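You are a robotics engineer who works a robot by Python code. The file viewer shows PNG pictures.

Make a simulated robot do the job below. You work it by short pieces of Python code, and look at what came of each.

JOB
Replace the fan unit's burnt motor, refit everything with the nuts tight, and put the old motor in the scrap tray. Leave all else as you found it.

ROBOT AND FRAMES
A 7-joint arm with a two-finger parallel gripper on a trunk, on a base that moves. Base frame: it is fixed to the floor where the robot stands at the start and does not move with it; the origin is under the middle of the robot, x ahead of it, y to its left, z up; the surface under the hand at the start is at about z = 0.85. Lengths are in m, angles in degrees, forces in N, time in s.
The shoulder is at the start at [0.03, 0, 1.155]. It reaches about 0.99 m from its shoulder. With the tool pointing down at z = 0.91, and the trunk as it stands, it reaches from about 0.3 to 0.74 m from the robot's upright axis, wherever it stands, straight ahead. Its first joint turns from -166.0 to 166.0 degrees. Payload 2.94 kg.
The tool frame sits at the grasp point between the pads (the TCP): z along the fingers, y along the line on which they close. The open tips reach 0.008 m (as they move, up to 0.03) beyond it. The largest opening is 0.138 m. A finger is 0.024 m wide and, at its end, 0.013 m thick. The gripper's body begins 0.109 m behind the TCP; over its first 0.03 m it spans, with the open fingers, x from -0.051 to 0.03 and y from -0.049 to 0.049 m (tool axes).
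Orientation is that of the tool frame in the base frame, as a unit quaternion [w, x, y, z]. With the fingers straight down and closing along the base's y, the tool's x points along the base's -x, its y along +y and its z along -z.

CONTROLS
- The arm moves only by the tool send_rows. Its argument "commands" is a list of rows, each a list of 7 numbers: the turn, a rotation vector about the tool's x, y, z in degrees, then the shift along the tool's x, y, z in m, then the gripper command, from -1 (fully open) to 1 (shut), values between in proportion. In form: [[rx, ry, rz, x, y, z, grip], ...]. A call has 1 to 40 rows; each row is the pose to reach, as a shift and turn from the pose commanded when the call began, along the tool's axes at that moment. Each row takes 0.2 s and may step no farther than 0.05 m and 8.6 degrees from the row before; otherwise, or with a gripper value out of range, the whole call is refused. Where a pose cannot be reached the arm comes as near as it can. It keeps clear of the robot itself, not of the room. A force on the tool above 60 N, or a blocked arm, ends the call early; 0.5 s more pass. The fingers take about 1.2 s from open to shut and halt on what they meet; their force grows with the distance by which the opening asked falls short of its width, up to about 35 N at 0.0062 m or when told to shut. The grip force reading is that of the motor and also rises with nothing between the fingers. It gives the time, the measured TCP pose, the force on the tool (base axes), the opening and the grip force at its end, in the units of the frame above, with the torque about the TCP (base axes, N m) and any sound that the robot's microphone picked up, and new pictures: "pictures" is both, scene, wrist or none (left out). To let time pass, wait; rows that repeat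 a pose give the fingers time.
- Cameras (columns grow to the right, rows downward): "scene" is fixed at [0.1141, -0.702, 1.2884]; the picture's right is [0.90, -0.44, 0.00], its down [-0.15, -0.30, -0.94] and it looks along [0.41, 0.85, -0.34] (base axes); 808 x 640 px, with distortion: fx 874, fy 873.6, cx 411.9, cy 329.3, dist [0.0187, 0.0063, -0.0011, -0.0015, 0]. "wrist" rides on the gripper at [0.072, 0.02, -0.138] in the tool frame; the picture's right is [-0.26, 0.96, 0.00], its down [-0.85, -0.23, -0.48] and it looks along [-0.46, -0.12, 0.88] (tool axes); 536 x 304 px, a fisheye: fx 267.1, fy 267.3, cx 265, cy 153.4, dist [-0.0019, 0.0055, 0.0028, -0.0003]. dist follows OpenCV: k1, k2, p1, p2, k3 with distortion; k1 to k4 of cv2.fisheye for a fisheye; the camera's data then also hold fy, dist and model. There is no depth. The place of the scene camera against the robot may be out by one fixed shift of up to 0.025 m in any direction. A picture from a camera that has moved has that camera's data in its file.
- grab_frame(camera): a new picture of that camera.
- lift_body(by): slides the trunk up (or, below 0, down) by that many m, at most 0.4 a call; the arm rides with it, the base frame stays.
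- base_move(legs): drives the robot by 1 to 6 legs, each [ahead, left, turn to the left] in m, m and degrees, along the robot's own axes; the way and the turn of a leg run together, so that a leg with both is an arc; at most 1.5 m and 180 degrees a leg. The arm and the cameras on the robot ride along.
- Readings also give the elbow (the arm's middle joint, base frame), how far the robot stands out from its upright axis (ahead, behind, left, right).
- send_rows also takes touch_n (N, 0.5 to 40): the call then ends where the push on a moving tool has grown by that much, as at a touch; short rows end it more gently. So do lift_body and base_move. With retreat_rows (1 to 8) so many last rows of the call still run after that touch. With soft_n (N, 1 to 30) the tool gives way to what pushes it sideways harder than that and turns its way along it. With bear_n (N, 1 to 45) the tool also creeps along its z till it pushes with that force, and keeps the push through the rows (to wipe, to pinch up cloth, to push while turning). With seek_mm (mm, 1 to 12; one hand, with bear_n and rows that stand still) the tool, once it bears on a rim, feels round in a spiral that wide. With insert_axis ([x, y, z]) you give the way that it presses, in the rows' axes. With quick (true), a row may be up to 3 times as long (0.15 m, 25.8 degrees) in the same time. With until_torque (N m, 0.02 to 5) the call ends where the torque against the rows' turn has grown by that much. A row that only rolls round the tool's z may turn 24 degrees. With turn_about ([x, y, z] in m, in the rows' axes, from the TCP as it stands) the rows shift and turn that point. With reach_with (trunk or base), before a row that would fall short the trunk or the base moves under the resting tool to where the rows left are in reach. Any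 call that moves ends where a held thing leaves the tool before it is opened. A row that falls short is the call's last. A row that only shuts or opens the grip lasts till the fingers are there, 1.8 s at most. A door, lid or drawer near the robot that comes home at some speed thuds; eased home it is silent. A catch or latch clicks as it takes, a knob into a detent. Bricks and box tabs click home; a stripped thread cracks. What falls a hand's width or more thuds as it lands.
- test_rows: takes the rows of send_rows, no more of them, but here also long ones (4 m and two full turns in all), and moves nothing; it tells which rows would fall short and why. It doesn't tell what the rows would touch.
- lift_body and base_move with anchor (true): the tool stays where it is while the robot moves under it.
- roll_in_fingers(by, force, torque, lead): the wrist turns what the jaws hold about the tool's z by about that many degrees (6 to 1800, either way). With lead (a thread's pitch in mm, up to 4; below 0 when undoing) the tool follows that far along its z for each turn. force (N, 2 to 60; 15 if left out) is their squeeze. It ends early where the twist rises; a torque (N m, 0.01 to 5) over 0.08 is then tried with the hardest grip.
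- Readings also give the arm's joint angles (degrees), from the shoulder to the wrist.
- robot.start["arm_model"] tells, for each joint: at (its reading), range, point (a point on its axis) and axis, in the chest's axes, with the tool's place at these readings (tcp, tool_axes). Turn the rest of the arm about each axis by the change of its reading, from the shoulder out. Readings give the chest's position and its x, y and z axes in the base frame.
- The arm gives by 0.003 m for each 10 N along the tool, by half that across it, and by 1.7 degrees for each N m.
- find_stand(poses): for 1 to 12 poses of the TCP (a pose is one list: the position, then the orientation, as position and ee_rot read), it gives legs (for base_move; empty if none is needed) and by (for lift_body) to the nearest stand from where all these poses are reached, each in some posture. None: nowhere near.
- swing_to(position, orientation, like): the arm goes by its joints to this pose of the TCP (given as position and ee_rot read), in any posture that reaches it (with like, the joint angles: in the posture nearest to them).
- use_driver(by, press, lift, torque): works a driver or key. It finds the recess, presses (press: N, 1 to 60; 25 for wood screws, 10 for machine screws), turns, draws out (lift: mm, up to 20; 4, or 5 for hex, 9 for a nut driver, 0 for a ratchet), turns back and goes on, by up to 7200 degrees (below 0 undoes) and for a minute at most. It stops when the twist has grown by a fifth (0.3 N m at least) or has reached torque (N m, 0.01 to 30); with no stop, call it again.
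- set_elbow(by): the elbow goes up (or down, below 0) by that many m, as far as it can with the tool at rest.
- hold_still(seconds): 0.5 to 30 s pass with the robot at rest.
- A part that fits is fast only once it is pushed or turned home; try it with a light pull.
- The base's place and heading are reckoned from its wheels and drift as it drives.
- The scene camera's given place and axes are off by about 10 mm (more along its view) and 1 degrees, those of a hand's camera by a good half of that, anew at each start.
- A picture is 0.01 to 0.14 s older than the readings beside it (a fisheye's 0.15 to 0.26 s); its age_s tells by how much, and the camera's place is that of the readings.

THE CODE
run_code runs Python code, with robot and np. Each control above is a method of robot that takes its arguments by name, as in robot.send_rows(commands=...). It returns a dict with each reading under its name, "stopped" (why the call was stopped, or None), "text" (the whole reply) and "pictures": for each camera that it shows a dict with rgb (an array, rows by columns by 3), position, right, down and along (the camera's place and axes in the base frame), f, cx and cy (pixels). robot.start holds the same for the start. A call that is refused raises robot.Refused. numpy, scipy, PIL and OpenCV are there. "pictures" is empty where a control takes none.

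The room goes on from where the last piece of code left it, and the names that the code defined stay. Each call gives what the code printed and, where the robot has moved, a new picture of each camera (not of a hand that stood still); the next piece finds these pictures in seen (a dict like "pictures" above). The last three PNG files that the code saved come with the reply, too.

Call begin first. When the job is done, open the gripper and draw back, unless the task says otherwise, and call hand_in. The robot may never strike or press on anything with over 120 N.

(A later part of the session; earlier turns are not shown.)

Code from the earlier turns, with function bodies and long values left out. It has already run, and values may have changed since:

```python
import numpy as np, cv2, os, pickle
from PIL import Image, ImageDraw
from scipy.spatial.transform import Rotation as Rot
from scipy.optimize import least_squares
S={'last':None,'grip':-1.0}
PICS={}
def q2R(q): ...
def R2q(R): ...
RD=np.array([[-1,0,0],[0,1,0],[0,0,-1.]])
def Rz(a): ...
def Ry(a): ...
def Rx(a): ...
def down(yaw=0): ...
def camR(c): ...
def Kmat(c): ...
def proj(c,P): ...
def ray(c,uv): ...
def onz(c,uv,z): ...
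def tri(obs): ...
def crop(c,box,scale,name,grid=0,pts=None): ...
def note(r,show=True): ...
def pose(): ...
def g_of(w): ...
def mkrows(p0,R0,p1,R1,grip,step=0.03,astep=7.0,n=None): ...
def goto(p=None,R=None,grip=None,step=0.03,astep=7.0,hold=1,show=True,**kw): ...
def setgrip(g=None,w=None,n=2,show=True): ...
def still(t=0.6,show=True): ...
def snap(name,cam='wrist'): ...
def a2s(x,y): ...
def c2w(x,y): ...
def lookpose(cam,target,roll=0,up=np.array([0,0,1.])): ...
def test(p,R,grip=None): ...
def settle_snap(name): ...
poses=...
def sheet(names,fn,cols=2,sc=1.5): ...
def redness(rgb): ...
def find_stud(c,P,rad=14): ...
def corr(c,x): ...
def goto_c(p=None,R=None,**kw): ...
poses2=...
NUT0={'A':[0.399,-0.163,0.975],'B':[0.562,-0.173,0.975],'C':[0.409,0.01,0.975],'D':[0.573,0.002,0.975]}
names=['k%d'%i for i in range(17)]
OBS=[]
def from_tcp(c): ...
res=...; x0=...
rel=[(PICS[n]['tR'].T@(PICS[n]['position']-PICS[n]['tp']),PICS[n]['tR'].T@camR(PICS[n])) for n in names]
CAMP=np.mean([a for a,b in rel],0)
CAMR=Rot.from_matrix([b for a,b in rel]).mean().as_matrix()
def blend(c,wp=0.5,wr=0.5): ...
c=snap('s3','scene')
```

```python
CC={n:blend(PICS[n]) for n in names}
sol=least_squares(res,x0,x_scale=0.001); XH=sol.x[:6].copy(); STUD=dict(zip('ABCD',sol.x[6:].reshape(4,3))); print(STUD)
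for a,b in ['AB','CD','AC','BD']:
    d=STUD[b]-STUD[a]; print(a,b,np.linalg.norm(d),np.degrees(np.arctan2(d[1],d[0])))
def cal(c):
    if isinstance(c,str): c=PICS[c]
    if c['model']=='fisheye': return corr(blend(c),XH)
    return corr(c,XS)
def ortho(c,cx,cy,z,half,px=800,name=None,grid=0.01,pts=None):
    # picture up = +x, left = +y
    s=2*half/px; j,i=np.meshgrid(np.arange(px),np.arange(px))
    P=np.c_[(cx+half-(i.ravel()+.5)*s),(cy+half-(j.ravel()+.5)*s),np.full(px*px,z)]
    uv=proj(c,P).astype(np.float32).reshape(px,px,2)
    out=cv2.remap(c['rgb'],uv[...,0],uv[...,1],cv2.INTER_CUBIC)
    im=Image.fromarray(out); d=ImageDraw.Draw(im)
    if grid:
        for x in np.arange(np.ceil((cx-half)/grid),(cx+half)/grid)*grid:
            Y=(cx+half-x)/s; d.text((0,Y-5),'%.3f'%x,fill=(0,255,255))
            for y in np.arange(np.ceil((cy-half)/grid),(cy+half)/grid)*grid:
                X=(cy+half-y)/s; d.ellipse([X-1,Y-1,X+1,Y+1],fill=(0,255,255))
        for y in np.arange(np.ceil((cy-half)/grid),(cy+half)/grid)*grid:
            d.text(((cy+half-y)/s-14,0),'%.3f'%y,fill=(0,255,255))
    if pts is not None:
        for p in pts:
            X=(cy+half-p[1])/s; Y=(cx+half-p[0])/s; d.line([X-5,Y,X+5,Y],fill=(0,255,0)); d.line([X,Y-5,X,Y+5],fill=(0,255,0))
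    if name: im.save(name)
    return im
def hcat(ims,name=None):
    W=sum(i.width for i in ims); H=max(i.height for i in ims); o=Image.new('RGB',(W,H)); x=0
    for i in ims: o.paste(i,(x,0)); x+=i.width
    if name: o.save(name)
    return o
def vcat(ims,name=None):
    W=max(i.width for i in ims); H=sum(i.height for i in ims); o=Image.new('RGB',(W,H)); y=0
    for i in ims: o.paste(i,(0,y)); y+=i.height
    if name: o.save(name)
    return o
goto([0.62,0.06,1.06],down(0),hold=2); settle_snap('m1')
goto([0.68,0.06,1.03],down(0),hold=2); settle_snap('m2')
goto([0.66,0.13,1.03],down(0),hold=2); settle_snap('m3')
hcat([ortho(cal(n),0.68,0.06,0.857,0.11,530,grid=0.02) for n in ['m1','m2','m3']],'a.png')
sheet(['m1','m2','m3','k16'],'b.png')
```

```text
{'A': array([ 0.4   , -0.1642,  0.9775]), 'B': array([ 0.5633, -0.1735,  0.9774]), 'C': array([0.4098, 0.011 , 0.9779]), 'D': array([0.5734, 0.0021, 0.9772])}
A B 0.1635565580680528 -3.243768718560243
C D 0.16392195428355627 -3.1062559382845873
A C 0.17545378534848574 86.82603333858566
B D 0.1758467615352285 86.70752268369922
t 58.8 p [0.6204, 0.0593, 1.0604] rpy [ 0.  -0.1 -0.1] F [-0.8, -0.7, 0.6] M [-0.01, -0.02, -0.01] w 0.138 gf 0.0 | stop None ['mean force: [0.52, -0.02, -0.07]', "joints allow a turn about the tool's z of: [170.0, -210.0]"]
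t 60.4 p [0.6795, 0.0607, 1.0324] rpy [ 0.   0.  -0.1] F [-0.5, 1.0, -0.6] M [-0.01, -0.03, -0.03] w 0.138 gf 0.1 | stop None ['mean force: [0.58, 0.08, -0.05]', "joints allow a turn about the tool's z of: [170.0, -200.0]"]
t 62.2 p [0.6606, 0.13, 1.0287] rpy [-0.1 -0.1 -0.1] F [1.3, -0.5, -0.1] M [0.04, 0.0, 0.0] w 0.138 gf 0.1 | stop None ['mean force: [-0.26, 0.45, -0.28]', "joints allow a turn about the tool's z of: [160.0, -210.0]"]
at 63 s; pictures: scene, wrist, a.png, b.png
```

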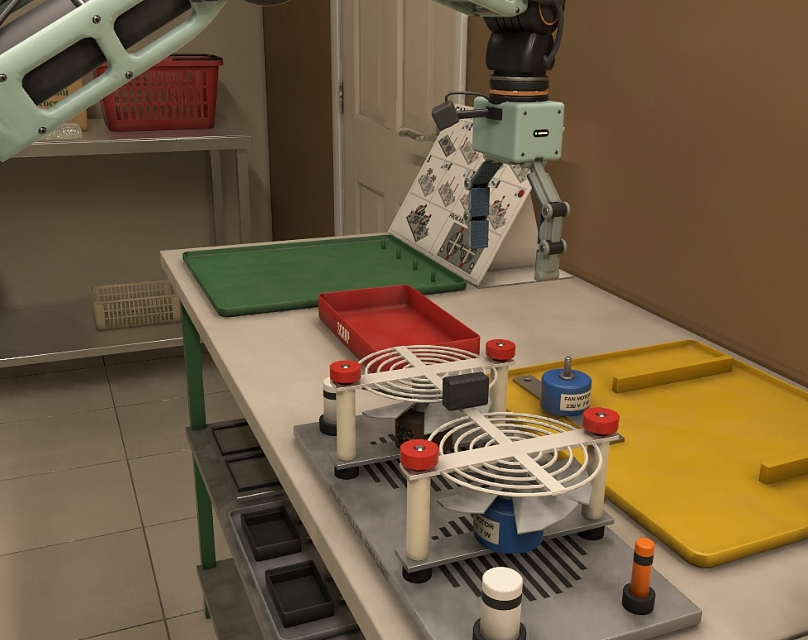

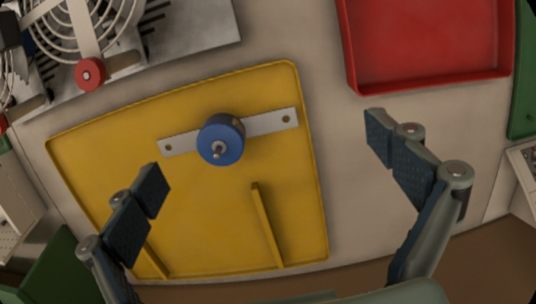

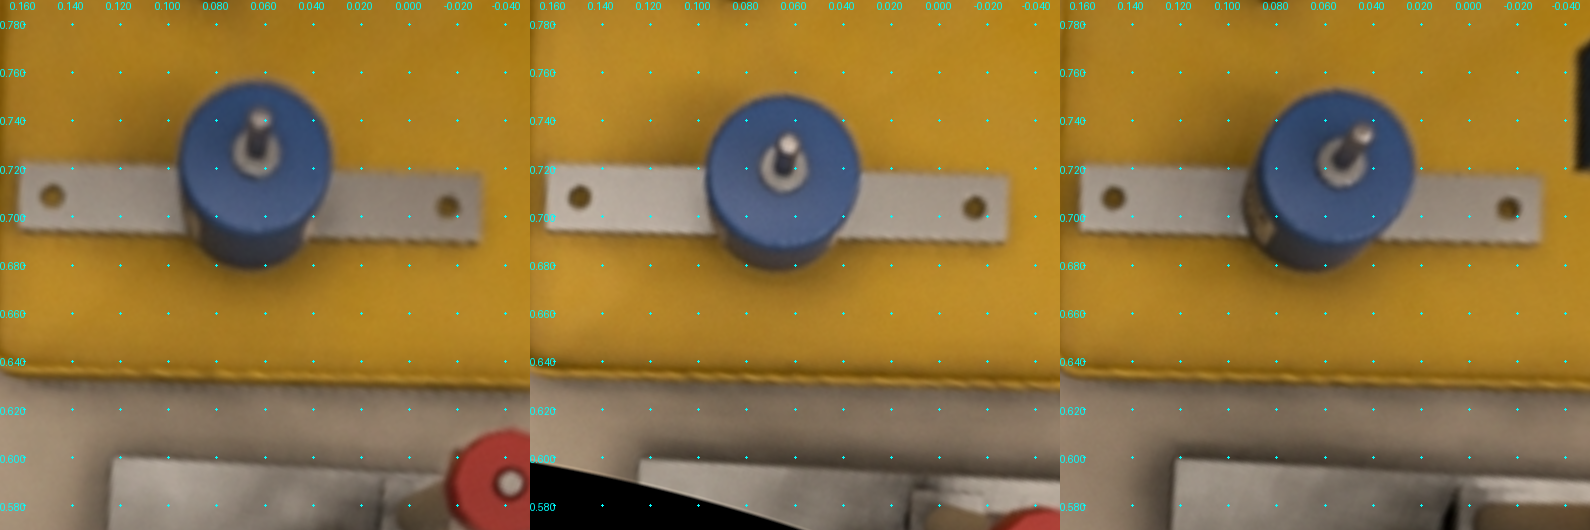

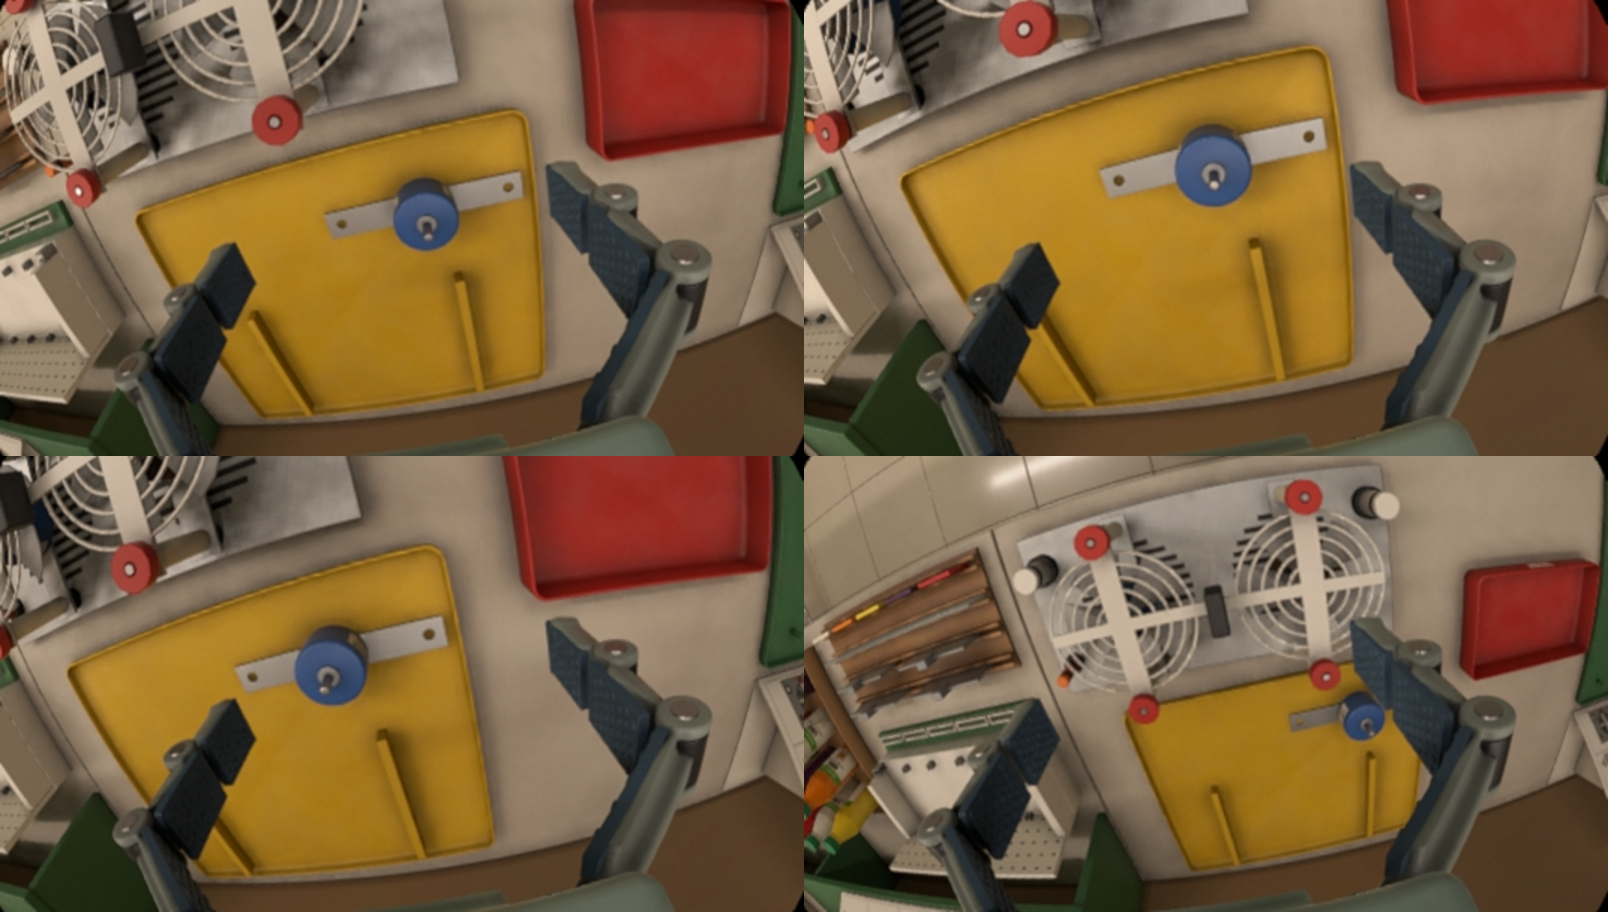

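```python
def o2w(X,Y,cx,cy,z,half,px): s=2*half/px; return np.array([cx+half-Y*s,cy+half-X*s,z])
def oobs(n,X,Y,*a): c=cal(n); return (c,proj(c,o2w(X,Y,*a))[0])
a=(0.68,0.06,0.857,0.11,530)
tip=tri([oobs('m1',260,118,*a),oobs('m2',789-530,144,*a),oobs('m3',1363-1060,133,*a)]); print('tip',tip)
h1=tri([oobs('m1',52.5,196.5,*a),oobs('m2',580-530,197.5,*a),oobs('m3',1113.5-1060,198.5,*a)]); print('h1',h1)
h2=tri([oobs('m1',448.5,207,*a),oobs('m2',974.5-530,208.5,*a),oobs('m3',1508.5-1060,208.5,*a)]); print('h2',h2)
ims=[]
for P in [(0.412,-0.262,0.915),(0.538,-0.268,0.915),(0.425,0.1,0.915)]:
    ims.append(hcat([ortho(cal(n),*P,0.04,320) for n in ['k0','k2','k3','k11','k14']]))
vcat(ims,'a.png')
```

```text
tip (array([0.7043, 0.0669, 0.9206]), [array([ 0.4, -0.2]), array([-0.6, -0.1]), array([0.1, 0.3])])
h1 (array([0.7063, 0.1479, 0.8613]), [array([ 0.3, -0.1]), array([-0.4, -0.1]), array([0.1, 0.3])])
h2 (array([ 0.7025, -0.0145,  0.86  ]), [array([ 0.5, -0.3]), array([-0.7,  0.2]), array([0.1, 0.1])])
at 63 s; pictures: a.png
```

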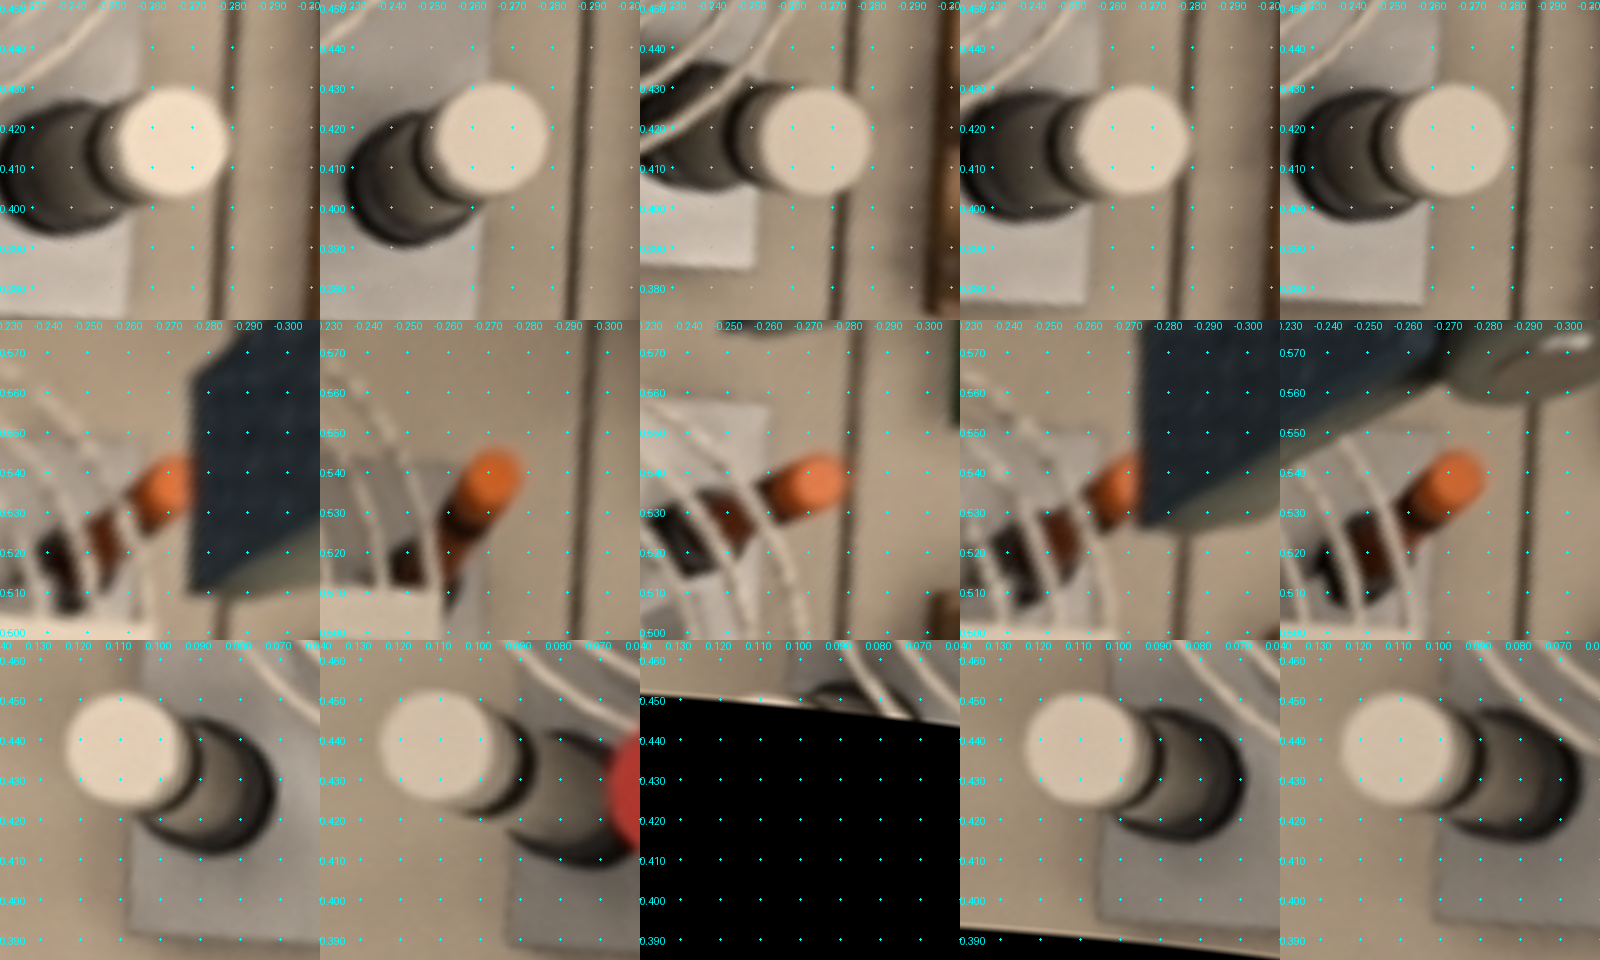

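```python
a=(0.412,-0.262,0.915,0.04,320)
wc=tri([oobs('k0',174,141,*a),oobs('k2',492-320,137,*a),oobs('k3',816-640,141,*a),oobs('k11',1133-960,140,*a),oobs('k14',1453-1280,139,*a)]); print(wc)
a=(0.538,-0.268,0.915,0.04,320)
oc=tri([oobs('k2',496-320,477-320,*a),oobs('k3',821-640,481-320,*a),oobs('k14',1459-1280,478-320,*a)]); print(oc)
SP=[(STUD['C'],(344.9,365.7)),(STUD['D'],(500.1,343.7)),(STUD['A'],(418.9,447.3)),(STUD['B'],(600.7,414.3)),(tip[0],(567.5,357.2)),(h1[0],(527.1,379.1)),(wc[0],(502.2,578.4)),(oc[0],(644.4,542.2))]
s3=PICS['s3']
def ress(x): return np.r_[np.concatenate([proj(corr(s3,x),P)[0]-np.array(uv) for P,uv in SP]), x[:3]/0.02*0.5, x[3:6]/0.02*0.5]
ss=least_squares(ress,np.zeros(6),x_scale=0.001); XS=ss.x; print(XS[:3],np.degrees(XS[3:]),ss.fun[:-6].reshape(-1,2))
sc=cal('s3')
def zat(xy,v,c=None):
    c=c or sc
    zs=np.linspace(0.8,1.2,4001); uv=proj(c,np.c_[np.full(4001,xy[0]),np.full(4001,xy[1]),zs]); i=np.argmin(abs(uv[:,1]-v)); return zs[i],uv[i,0]
def front(P,r):
    d=sc['position'][:2]-np.array(P[:2]); return np.array(P[:2])+r*d/np.linalg.norm(d)
A=STUD['A']; dist=(A-sc['position'])@sc['along']; print('mm/px',dist/874*1000,'nut dia',(643-451)/5*dist/874,'spacer dia',(228-121)/4.5*dist/874)
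print('nut top front',zat(front(A,0.0135),325+678/5-.5),'nut bottom front',zat(front(A,0.0135),325+727/5-.5))
print('spacer bottom',zat(front(A,0.008),440+542/4.5-.5),'mount bottom',zat(front(A,0.011),440+643/4.5-.5))
print('plate corner',onz(sc,(701.1,610.2),0.862),onz(sc,(701.1,610.2),0.858))
H=np.mean(list(STUD.values()),0); print(H)
hcat([ortho(cal(n),H[0],H[1],1.0,0.04,400) for n in ['k0','k3','k5','k8']],'a.png')
ortho(cal('k16'),0.62,0.15,0.85,0.45,1000,'b.png',grid=0.05)
ortho(sc,0.7,0.3,0.85,0.6,1000,'c.png',grid=0.05)
```

```text
(array([ 0.4168, -0.2638,  0.9177]), [array([0.1, 0.3]), array([-0.1, -0.2]), array([ 0.1, -0.2]), array([-0.1,  0.1]), array([-0.1, -0.1])])
(array([ 0.5366, -0.2706,  0.9186]), [array([-0.1,  0.2]), array([ 0.1, -0. ]), array([ 0. , -0.2])])
[0.0158 0.0011 0.0116] [ 0.147  -0.1427 -0.7398] [[ 0.6898  0.1204]
 [ 0.5685  1.0514]
 [-0.2864 -0.8394]
 [-0.5556 -0.5097]
 [-0.7015 -0.6249]
 [-0.0232 -0.0361]
 [-0.1802  0.5917]
 [ 0.4753  0.1937]]
mm/px 0.761982349750669 nut dia 0.029260122230425692 spacer dia 0.018118246982960353
nut top front (np.float64(0.973), np.float64(418.397120511271)) nut bottom front (np.float64(0.9647), np.float64(418.24045557092546))
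spacer bottom (np.float64(0.8818), np.float64(416.795158072249)) mount bottom (np.float64(0.8631), np.float64(416.43195183855323))
plate corner [ 0.5775 -0.2947  0.862 ] [ 0.5817 -0.2909  0.858 ]
[ 0.4866 -0.0812  0.9775]
at 63 s; pictures: a.png, b.png, c.png
```

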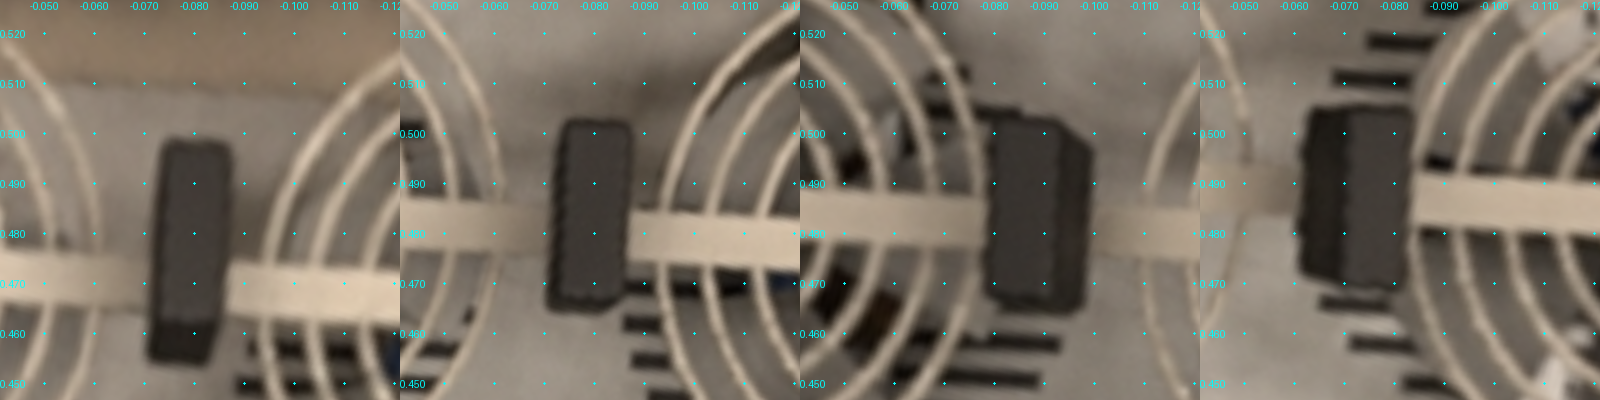

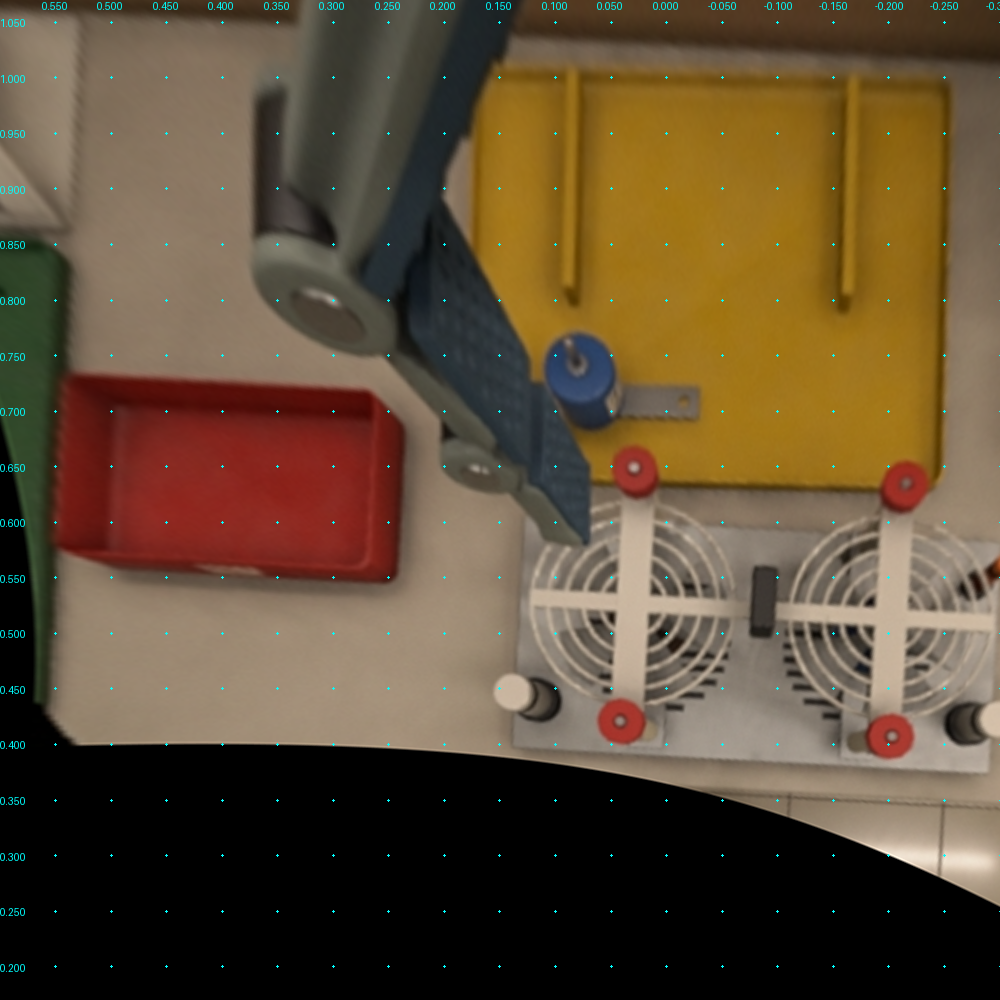

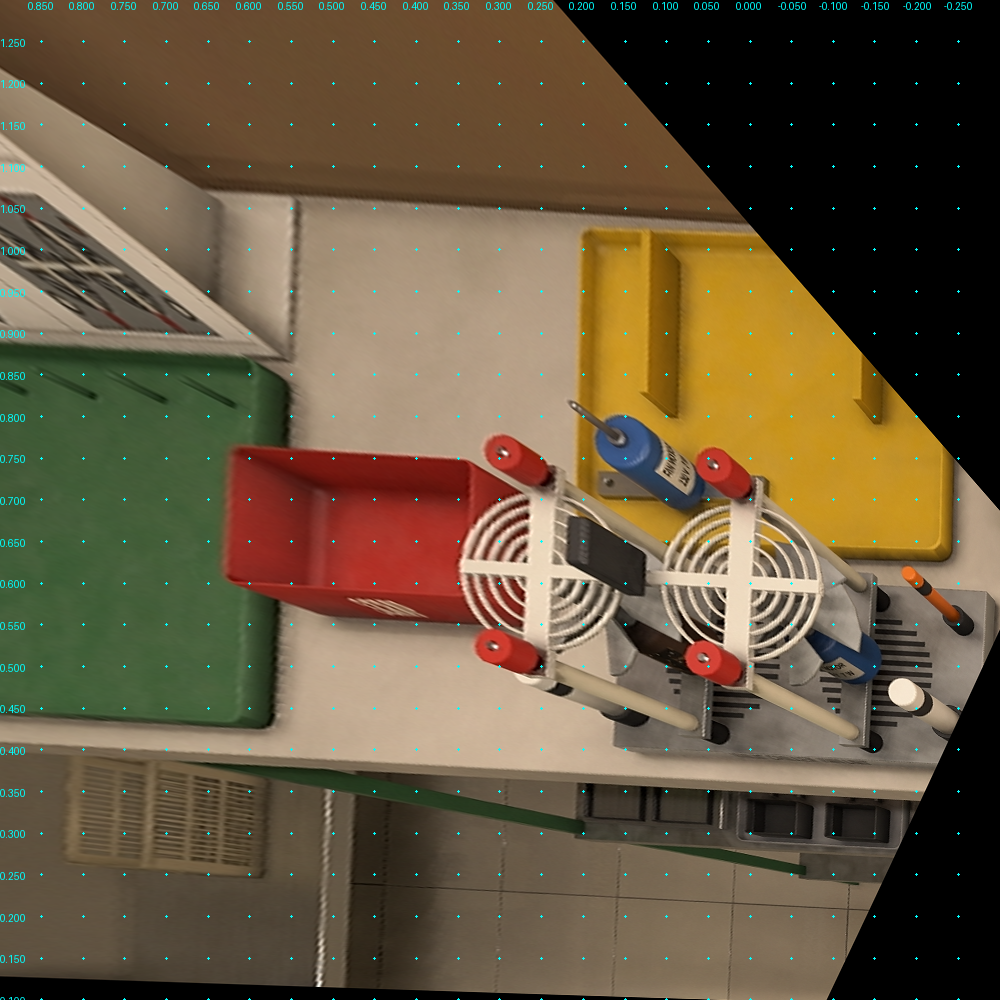

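```python
goto([0.6,0.1,1.10],down(0))
goto([0.42,-0.15,1.10],down(60),hold=3)
ims=[]
for w in [0.138,0.075,0.055,0.038,0.029,0.018,0.0]:
    setgrip(w=w); still(0.6,False); c=snap('f%d'%int(w*1000),'scene'); snap('fw%d'%int(w*1000))
    p,R=pose(); cc=cal(c)
    pts=proj(cc,[p+R@np.array([0,y,z]) for y in (-w/2,0,w/2) for z in (0,0.01,0.02,0.03)])
    u,v=proj(cc,p)[0].astype(int)
    ims.append(crop(c,(u-130,v-190,u+130,v+60),1.54,None,pts=pts))
vcat([hcat(ims[:4]),hcat(ims[4:])],'a.png')
sheet(['fw%d'%w for w in [55,38,29,0]],'b.png')
```

```text
t 64.2 p [0.5978, 0.1, 1.0998] rpy [0.2 0.1 0.2] F [0.7, 0.4, 0.8] M [0.03, 0.01, 0.01] w 0.138 gf 0.1 | stop None ["joints allow a turn about the tool's z of: [170.0, -210.0]"]
t 67.1 p [0.4224, -0.1492, 1.1013] rpy [-0.   0.4 59.8] F [0.4, -0.8, 0.5] M [-0.02, 0.03, -0.02] w 0.138 gf 0.1 | stop None ['mean force: [-0.2, -0.21, 0.02]', "joints allow a turn about the tool's z of: [250.0, -150.0]"]
t 67.6 p [0.4223, -0.1493, 1.1013] rpy [-0.   0.4 59.8] F [0.0, -0.5, -0.5] M [-0.03, 0.02, 0.05] w 0.138 gf 0.1 | stop None ['mean force: [-0.34, -0.07, -0.06]', "joints allow a turn about the tool's z of: [250.0, -150.0]"]
t 69.4 p [0.4223, -0.1493, 1.1013] rpy [-0.   0.4 59.8] F [-0.2, -0.2, -0.4] M [0.01, 0.01, 0.02] w 0.0746 gf 0.1 | stop None ['mean force: [-0.05, 0.08, 0.08]', "joints allow a turn about the tool's z of: [250.0, -150.0]"]
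t 70.8 p [0.4223, -0.1493, 1.1013] rpy [-0.   0.4 59.8] F [0.8, 0.0, -0.5] M [-0.01, -0.01, 0.0] w 0.0549 gf 0.2 | stop None ['mean force: [0.01, 0.08, -0.13]', "joints allow a turn about the tool's z of: [250.0, -150.0]"]
t 72.4 p [0.4223, -0.1493, 1.1013] rpy [-0.   0.4 59.8] F [1.6, 0.3, 0.3] M [0.01, 0.03, 0.0] w 0.0378 gf 0.0 | stop None ['mean force: [0.05, -0.11, 0.12]', "joints allow a turn about the tool's z of: [250.0, -150.0]"]
t 73.8 p [0.4223, -0.1493, 1.1013] rpy [-0.   0.4 59.8] F [1.2, 0.6, -0.1] M [-0.02, 0.0, -0.01] w 0.0288 gf 0.1 | stop None ['mean force: [0.06, 0.21, -0.35]', "joints allow a turn about the tool's z of: [250.0, -150.0]"]
t 75.2 p [0.4223, -0.1493, 1.1013] rpy [-0.   0.4 59.8] F [0.2, 0.5, -1.0] M [0.0, 0.03, 0.01] w 0.0175 gf 0.2 | stop None ['mean force: [0.04, 0.25, 0.08]', "joints allow a turn about the tool's z of: [250.0, -150.0]"]
t 76.6 p [0.4223, -0.1493, 1.1013] rpy [-0.   0.4 59.8] F [-0.3, -0.4, -0.3] M [0.02, 0.04, -0.04] w 0.0 gf 27.6 | stop None ['mean force: [0.01, -0.33, -0.18]', "joints allow a turn about the tool's z of: [250.0, -150.0]"]
at 77 s; pictures: scene, wrist, a.png, b.png
```

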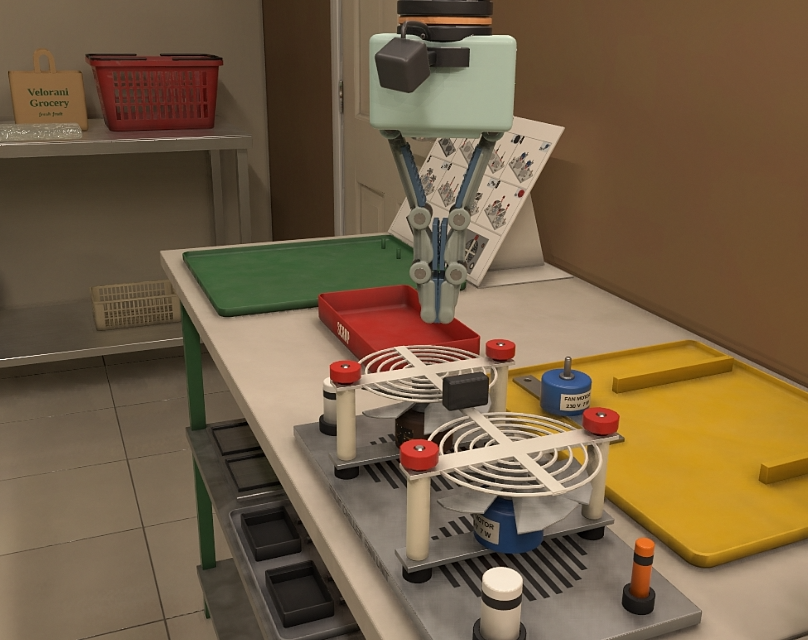

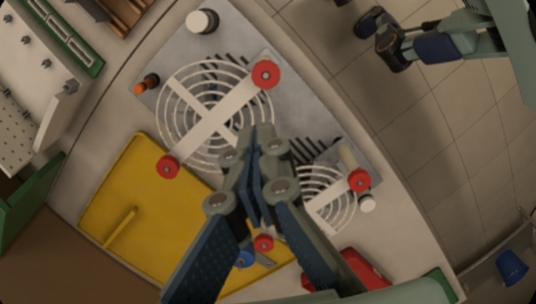

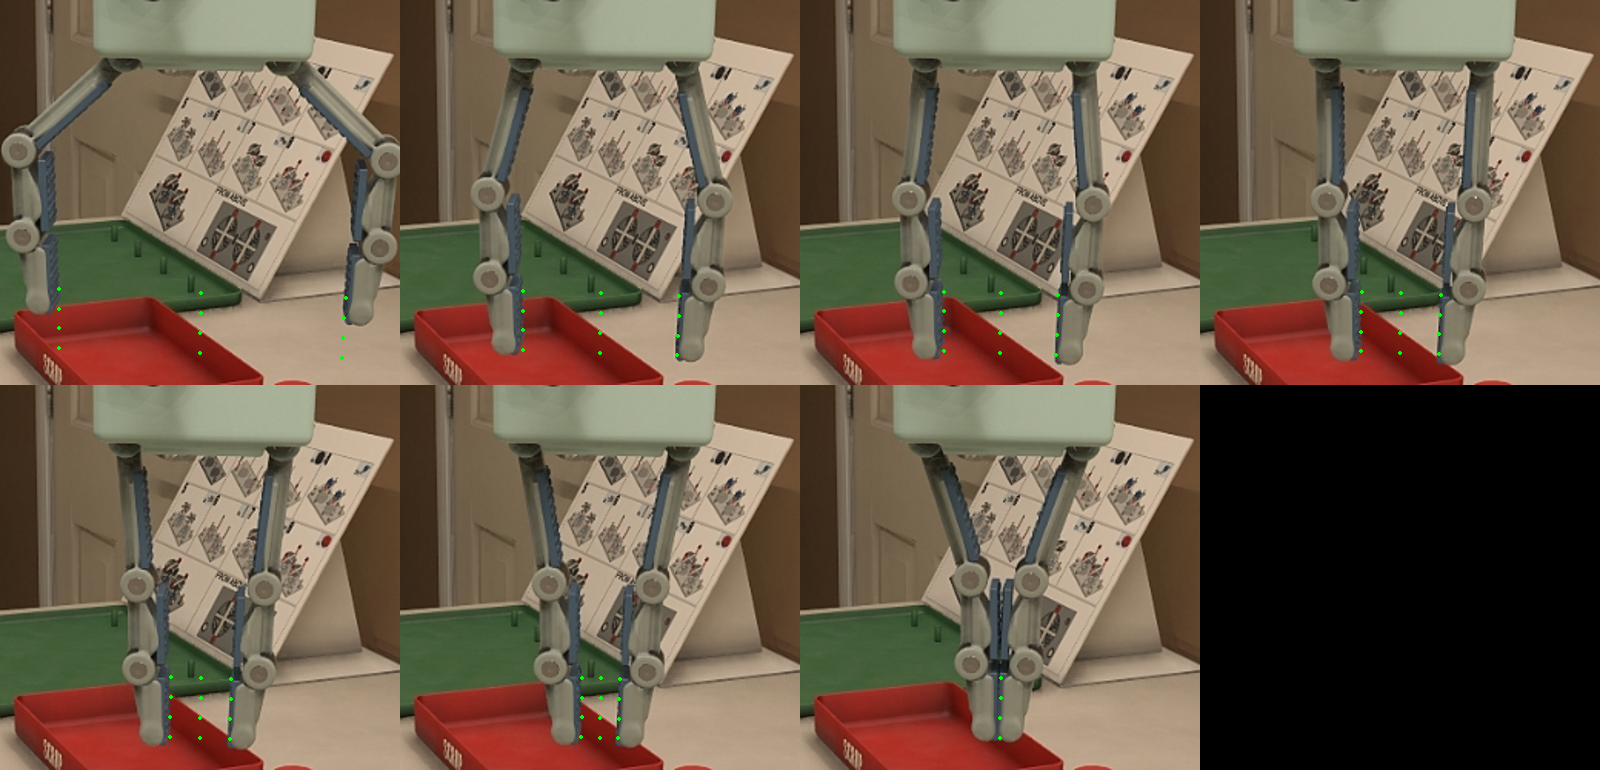

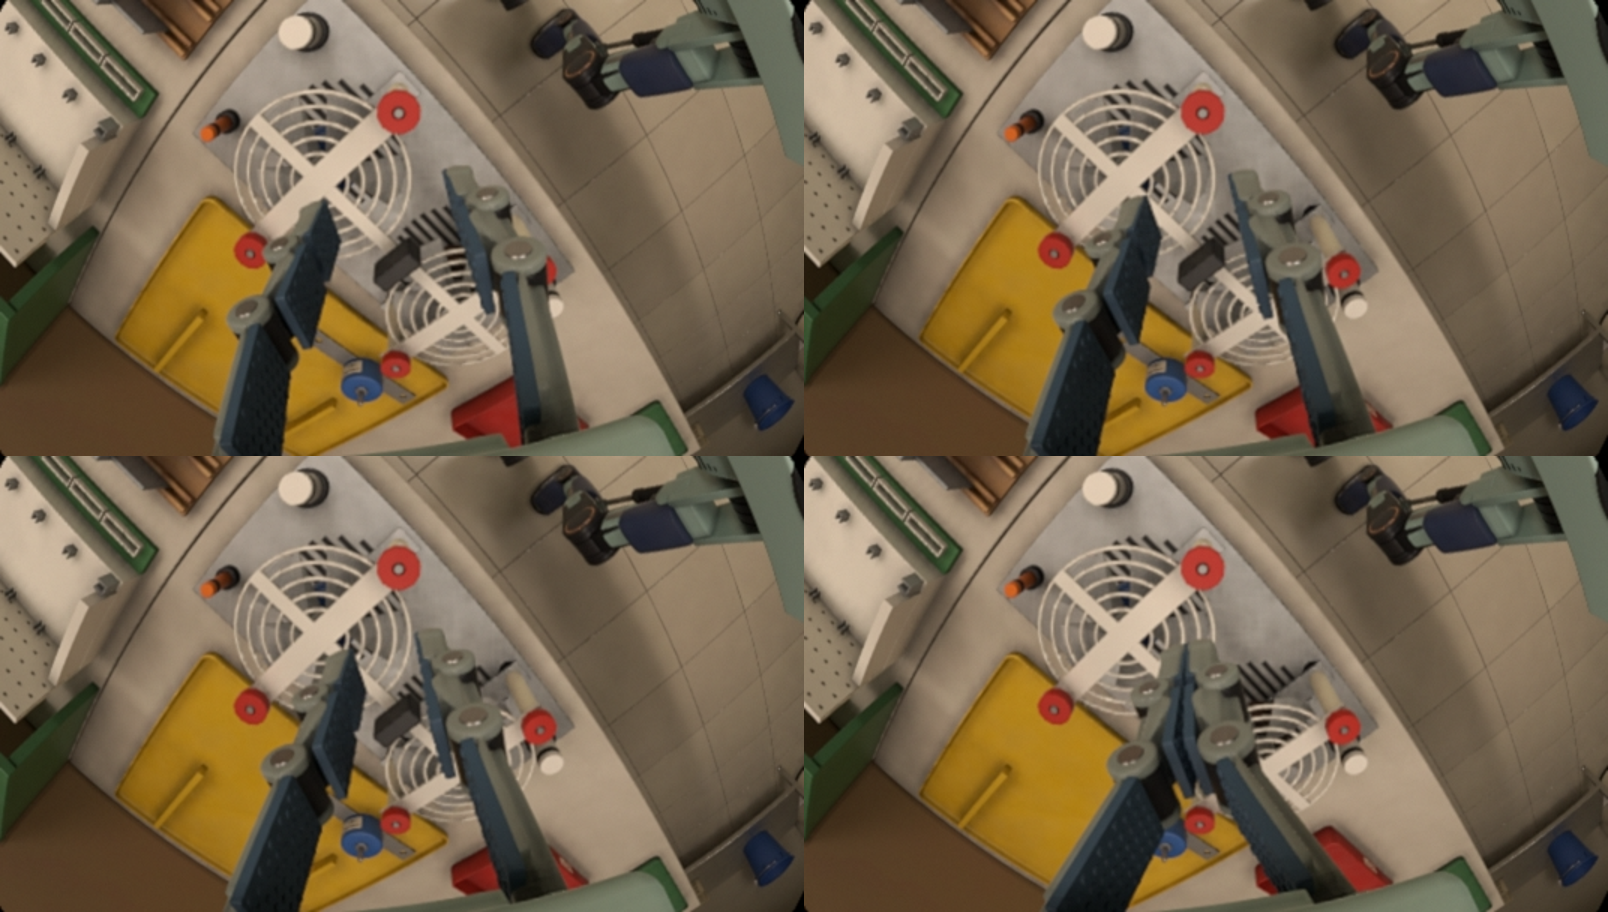

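```python
lib2=r'''
def meas(k=True):
    p,R=pose()
    if not k: return p,R
    c=robot.grab_frame(camera='wrist')['pictures']['wrist']
    Rt=camR(c)@CAMR.T; pt=c['position']-Rt@CAMP
    return (p+pt)/2, R@Rot.from_rotvec(0.5*Rot.from_matrix(R.T@Rt).as_rotvec()).as_matrix()
def resync(z_only=False):
    still(0.5,False); p,R=meas(); S['cp']=p; S['cR']=R; S['n']=1
def upd():
    # blend one more free-air reading into the estimate of the commanded pose
    still(0.5,False); p,R=meas(); S['n']=min(S['n']+1,5); a=1/S['n']
    e=p-S['cp']; er=Rot.from_matrix(R@S['cR'].T).as_rotvec()
    S['cp']=S['cp']+a*e; S['cR']=Rot.from_rotvec(a*er).as_matrix()@S['cR']
    return e*1000,np.degrees(er)
def rowpose(p0,R0,row): return p0+R0@np.array(row[3:6]), R0@Rot.from_rotvec(row[:3],degrees=True).as_matrix()
def send(rows,show=True,**kw):
    r=robot.send_rows(commands=rows,**kw); S['grip']=rows[-1][6]
    note(r,show or bool(r['stopped']))
    if r['stopped'] or any(k in kw for k in ('bear_n','soft_n')) or 'short' in r['text']:
        S['cp'],S['cR']=pose(); S['n']=0; S['lost']=True
    else:
        S['cp'],S['cR']=rowpose(S['cp'],S['cR'],rows[-1]); S['lost']=False
    return r
def mv(p=None,R=None,grip=None,step=0.03,astep=7.0,hold=1,show=True,d=None,**kw):
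    p0,R0=S['cp'],S['cR']
    if p is None: p=p0
    if d is not None: p=p0+np.array(d)
    if R is None: R=R0
    if grip is None: grip=S['grip']
    rows=mkrows(p0,R0,p,R,grip,step,astep)
    if len(rows)+hold>40:
        r=send(rows[:36],False,**kw)
        if r['stopped'] or S['lost']: return r
        return mv(p,R,grip,step,astep,hold,show,**kw)
    return send(rows+[rows[-1]]*hold,show,**kw)
def fmean(t=1.0):
    r=still(t,False); return np.array(r.get('mean force',r['ft_force'])),np.array(r['moment'])
def ok(r):
    if r['stopped'] or S['lost']: raise RuntimeError('stopped: %s'%r['text'])
    return r
'''
open('lib2.py','w').write(lib2); exec(lib2)
setgrip(w=0.029); resync()
ok(mv([0.5,0.05,1.10],down(0))); print(upd())
ok(mv([0.52,0.20,1.08])); print(upd())
ok(mv([0.52,0.20,0.95])); print(upd())
ok(mv([0.52,0.20,0.895])); print(upd())
print(fmean())
r=mv([0.52,0.20,0.872],step=0.001,touch_n=3); print(r['text'])
print(fmean(), meas()[0])
```

```text
t 78.2 p [0.4223, -0.1493, 1.1013] rpy [-0.   0.4 59.8] F [-0.1, -0.5, 0.2] M [0.0, -0.01, -0.01] w 0.0287 gf 0.1 | stop None ['mean force: [0.2, 0.0, -0.1]', "joints allow a turn about the tool's z of: [250.0, -150.0]"]
t 81.2 p [0.4986, 0.049, 1.1003] rpy [0.1 0.3 0.1] F [0.2, 0.0, -0.8] M [0.01, 0.02, 0.02] w 0.0287 gf 0.0 | stop None ["joints allow a turn about the tool's z of: [160.0, -230.0]"]
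(array([-1.2695, -0.8283,  0.0648]), array([0.1431, 0.3342, 0.1268]))
t 83.4 p [0.5191, 0.1994, 1.0833] rpy [0.  0.3 0.2] F [-0.1, -0.4, 0.0] M [0.05, -0.01, -0.02] w 0.0287 gf 0.0 | stop None ["joints allow a turn about the tool's z of: [150.0, -240.0]"]
(array([-0.598 , -0.0311,  2.536 ]), array([0.0179, 0.1254, 0.124 ]))
t 85.5 p [0.5192, 0.2029, 0.9511] rpy [0.1 0.3 0.2] F [0.2, -0.3, 0.5] M [0.04, 0.02, -0.02] w 0.0287 gf 0.0 | stop None ["joints allow a turn about the tool's z of: [190.0, -240.0]"]
(array([-0.4909,  2.1853,  1.6519]), array([0.0105, 0.0715, 0.0192]))
t 87.0 p [0.5197, 0.2, 0.8968] rpy [0.1 0.3 0.2] F [0.1, 0.3, -0.3] M [-0.01, 0.02, 0.03] w 0.0287 gf 0.0 | stop None ["joints allow a turn about the tool's z of: [190.0, -240.0]"]
(array([-0.5688, -0.4053,  1.5642]), array([0.0634, 0.0682, 0.0348]))
(array([ 0.27,  0.05, -0.05]), array([ 0.  ,  0.  , -0.01]))
t 92.9 p [0.5211, 0.1995, 0.8801] rpy [0.1 0.2 0.2] F [0.4, -0.3, -0.5] M [-0.03, -0.02, 0.01] w 0.0287 gf 0.0 | stop stopped in row 19: the force on the tool changed by as much as was asked; the commanded pose now lies on the row's line, as far along as the tool got ["joints allow a turn about the tool's z of: [190.0, -240.0]", "stopped in row 19: the force on the tool changed by as much as was asked; the commanded pose now lies on the row's line, as far along as the tool got"]
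time_s: 92.9
position: [0.5211, 0.1995, 0.8801]
ee_rot: [-0.002, -0.002, 1.0, 0.001]
ft_force: [0.4, -0.3, -0.5]
moment: [-0.03, -0.02, 0.01]
gripper_width: 0.0287
gripper_force: 0.0
joint angles: [0.2, 48.4, 31.4, 94.7, -32.2, 46.5, 45.3]
elbow: [0.3175, 0.0174, 1.3741]
joints allow a turn about the tool's z of: [190.0, -240.0]
trunk travel left (down, up): [-0.375, 0.078]
robot x, y, heading: [0.0012, -0.0005, 0.0]
stands out: [0.576, 0.283, 0.283, 0.283]
chest position: [0.0, 0.0005, 1.1548]
chest axes: [[1.0, 0.0, 0.0], [0.0, 1.0, 0.0], [0.0, 0.0, 1.0]]
stopped in row 19: the force on the tool changed by as much as was asked; the commanded pose now lies on the row's line, as far along as the tool got
(array([0.24, 0.04, 0.55]), array([0.  , 0.01, 0.  ])) [0.5208 0.1996 0.8797]
at 94 s; pictures: scene, wrist
```

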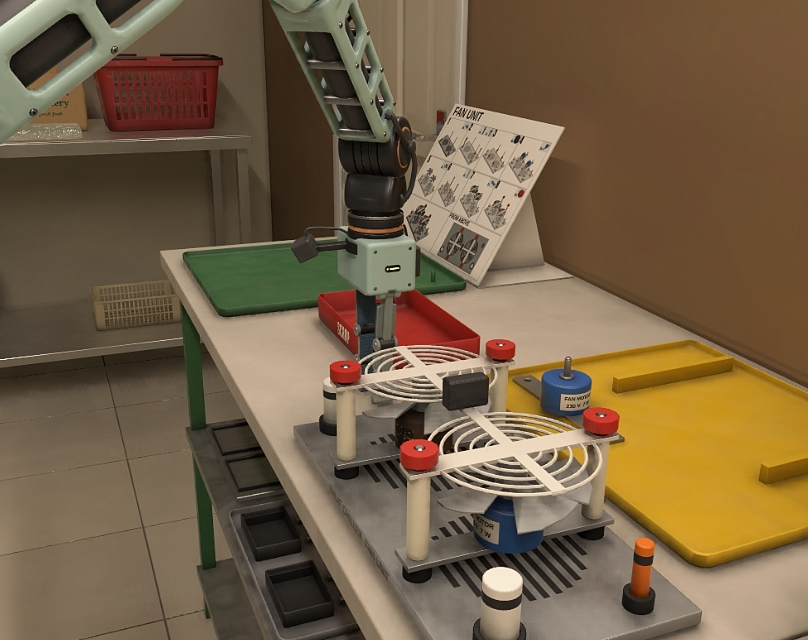

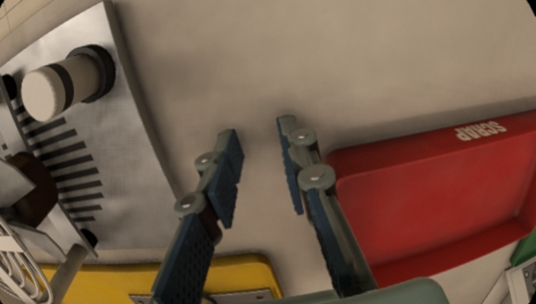

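```python
S['cp']=np.array([0.5205,0.1997,0.8795]); S['cR']=meas()[1]; S['n']=2
ok(mv([0.52,0.20,1.07],grip=g_of(0.042))); print(upd())
A=STUD['A']
ok(mv([A[0],A[1],1.07],down(87))); print(upd())
def look_stud(k,name=None,rad=12):
    still(0.5,False); c=snap(name or 'tmp'); cc=cal(c); uv=find_stud(cc,STUD[k],rad)
    if uv is None: print('no stud seen'); return None
    P=onz(cc,uv,STUD[k][2]); p,R=meas()
    t=(STUD[k][2]-p[2])/R[2,2]; ax=p+t*R[:,2]
    print('stud seen at',P,'tool axis at',ax,'stud-axis mm',np.round((P-ax)[:2]*1000,2),'in tool',np.round(R.T@(P-p)*1000,2))
    return (P-ax)
look_stud('A')
ok(mv([A[0],A[1],1.015],step=0.015)); print(upd()); e=look_stud('A','a1')
crop(PICS['a1'],(180,60,380,220),5,'a.png',grid=20)
```

```text
t 95.8 p [0.5186, 0.2006, 1.0692] rpy [0.1 0.1 0.2] F [0.4, 0.1, -0.6] M [-0.02, 0.0, 0.0] w 0.0419 gf 0.0 | stop None ["joints allow a turn about the tool's z of: [150.0, -240.0]"]
(array([-1.4607,  0.4897, -0.5163]), array([ 0.0782, -0.2441,  0.0214]))
t 99.3 p [0.3989, -0.1646, 1.0676] rpy [-0.3 -0.2 87. ] F [-0.4, -0.2, 0.1] M [0.0, 0.0, 0.0] w 0.0419 gf 0.1 | stop None ["joints allow a turn about the tool's z of: [280.0, -120.0]"]
(array([-0.5031, -0.3432, -2.1876]), array([ 0.2019, -0.2928, -0.1504]))
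stud seen at [ 0.3998 -0.1651  0.9775] tool axis at [ 0.4    -0.1641  0.9775] stud-axis mm [-0.18 -1.  ] in tool [ 1.01  0.13 90.33]
t 101.5 p [0.3991, -0.164, 1.0151] rpy [-0.2 -0.2 86.8] F [-0.3, 1.5, -0.6] M [-0.02, -0.01, 0.0] w 0.0419 gf 0.0 | stop None ["joints allow a turn about the tool's z of: [280.0, -120.0]"]
(array([-0.3844, -0.1017,  0.3296]), array([ 0.1464, -0.2736, -0.1852]))
stud seen at [ 0.3998 -0.165   0.9775] tool axis at [ 0.4    -0.1643  0.9775] stud-axis mm [-0.11 -0.68] in tool [ 0.69  0.07 37.9 ]
at 103 s; pictures: scene, wrist, a.png
```

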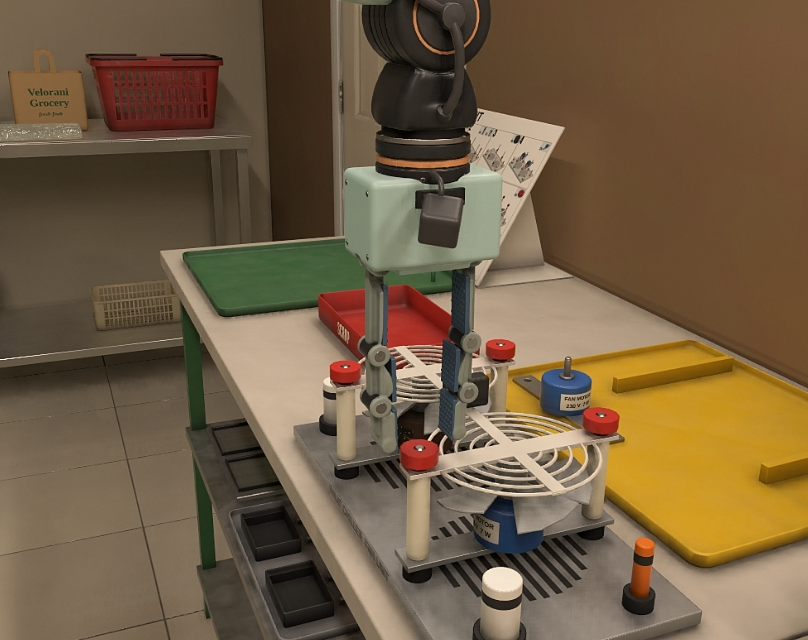

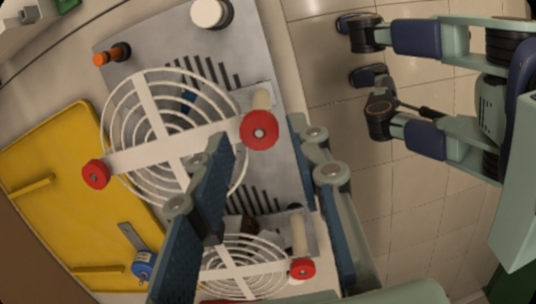

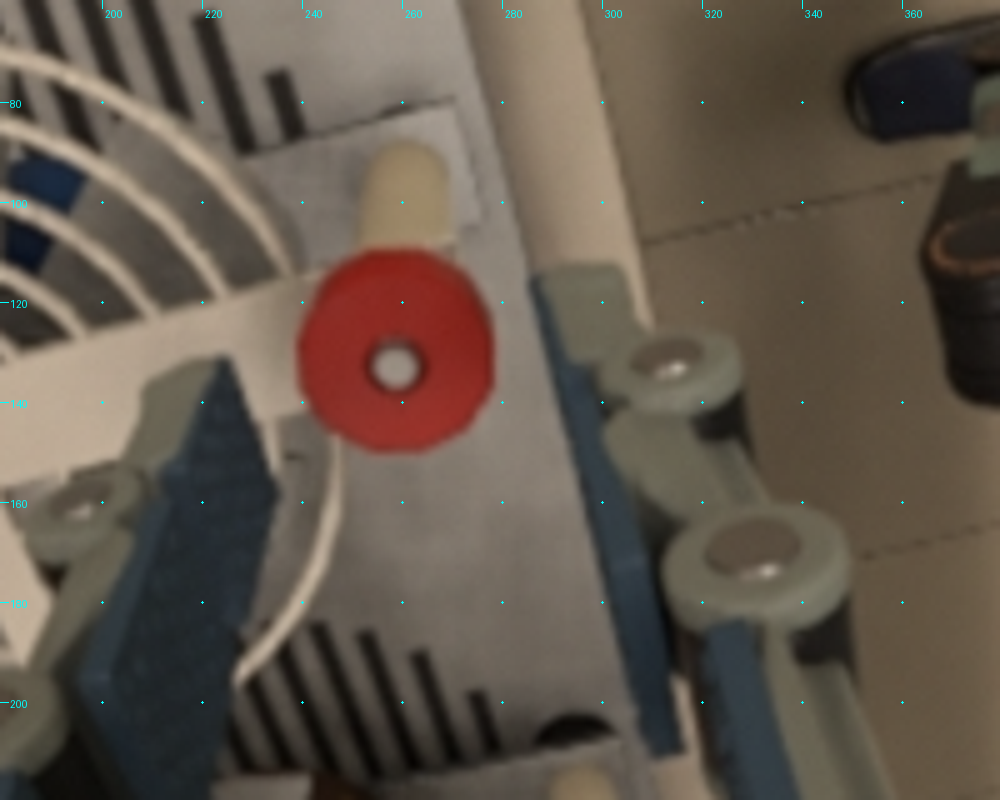

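```python
ok(mv(d=[0,-0.0004,-0.012],step=0.006))
r=mv(d=[0,0,-0.014],step=0.001,touch_n=2)
print(fmean(), meas()[0])
c=snap('s','scene'); crop(c,(360,380,500,500),8,'a.png',grid=20)
```

```text
t 103.4 p [0.3997, -0.1643, 1.0019] rpy [-0.3 -0.3 86.9] F [0.3, 0.6, 0.3] M [-0.02, 0.0, -0.02] w 0.0419 gf 0.0 | stop None ["joints allow a turn about the tool's z of: [290.0, -120.0]"]
t 106.6 p [0.4, -0.1644, 0.9926] rpy [-0.5 -0.2 86.9] F [-1.5, -0.2, 1.5] M [-0.02, 0.03, -0.01] w 0.0419 gf 0.0 | stop stopped in row 13: the force on the tool changed by as much as was asked; the commanded pose now lies on the row's line, as far along as the tool got ["joints allow a turn about the tool's z of: [290.0, -120.0]", "stopped in row 13: the force on the tool changed by as much as was asked; the commanded pose now lies on the row's line, as far along as the tool got"]
(array([-0.08,  0.03,  0.16]), array([ 0.  , -0.02, -0.02])) [ 0.4006 -0.1644  0.9929]
at 108 s; pictures: scene, wrist, a.png
```

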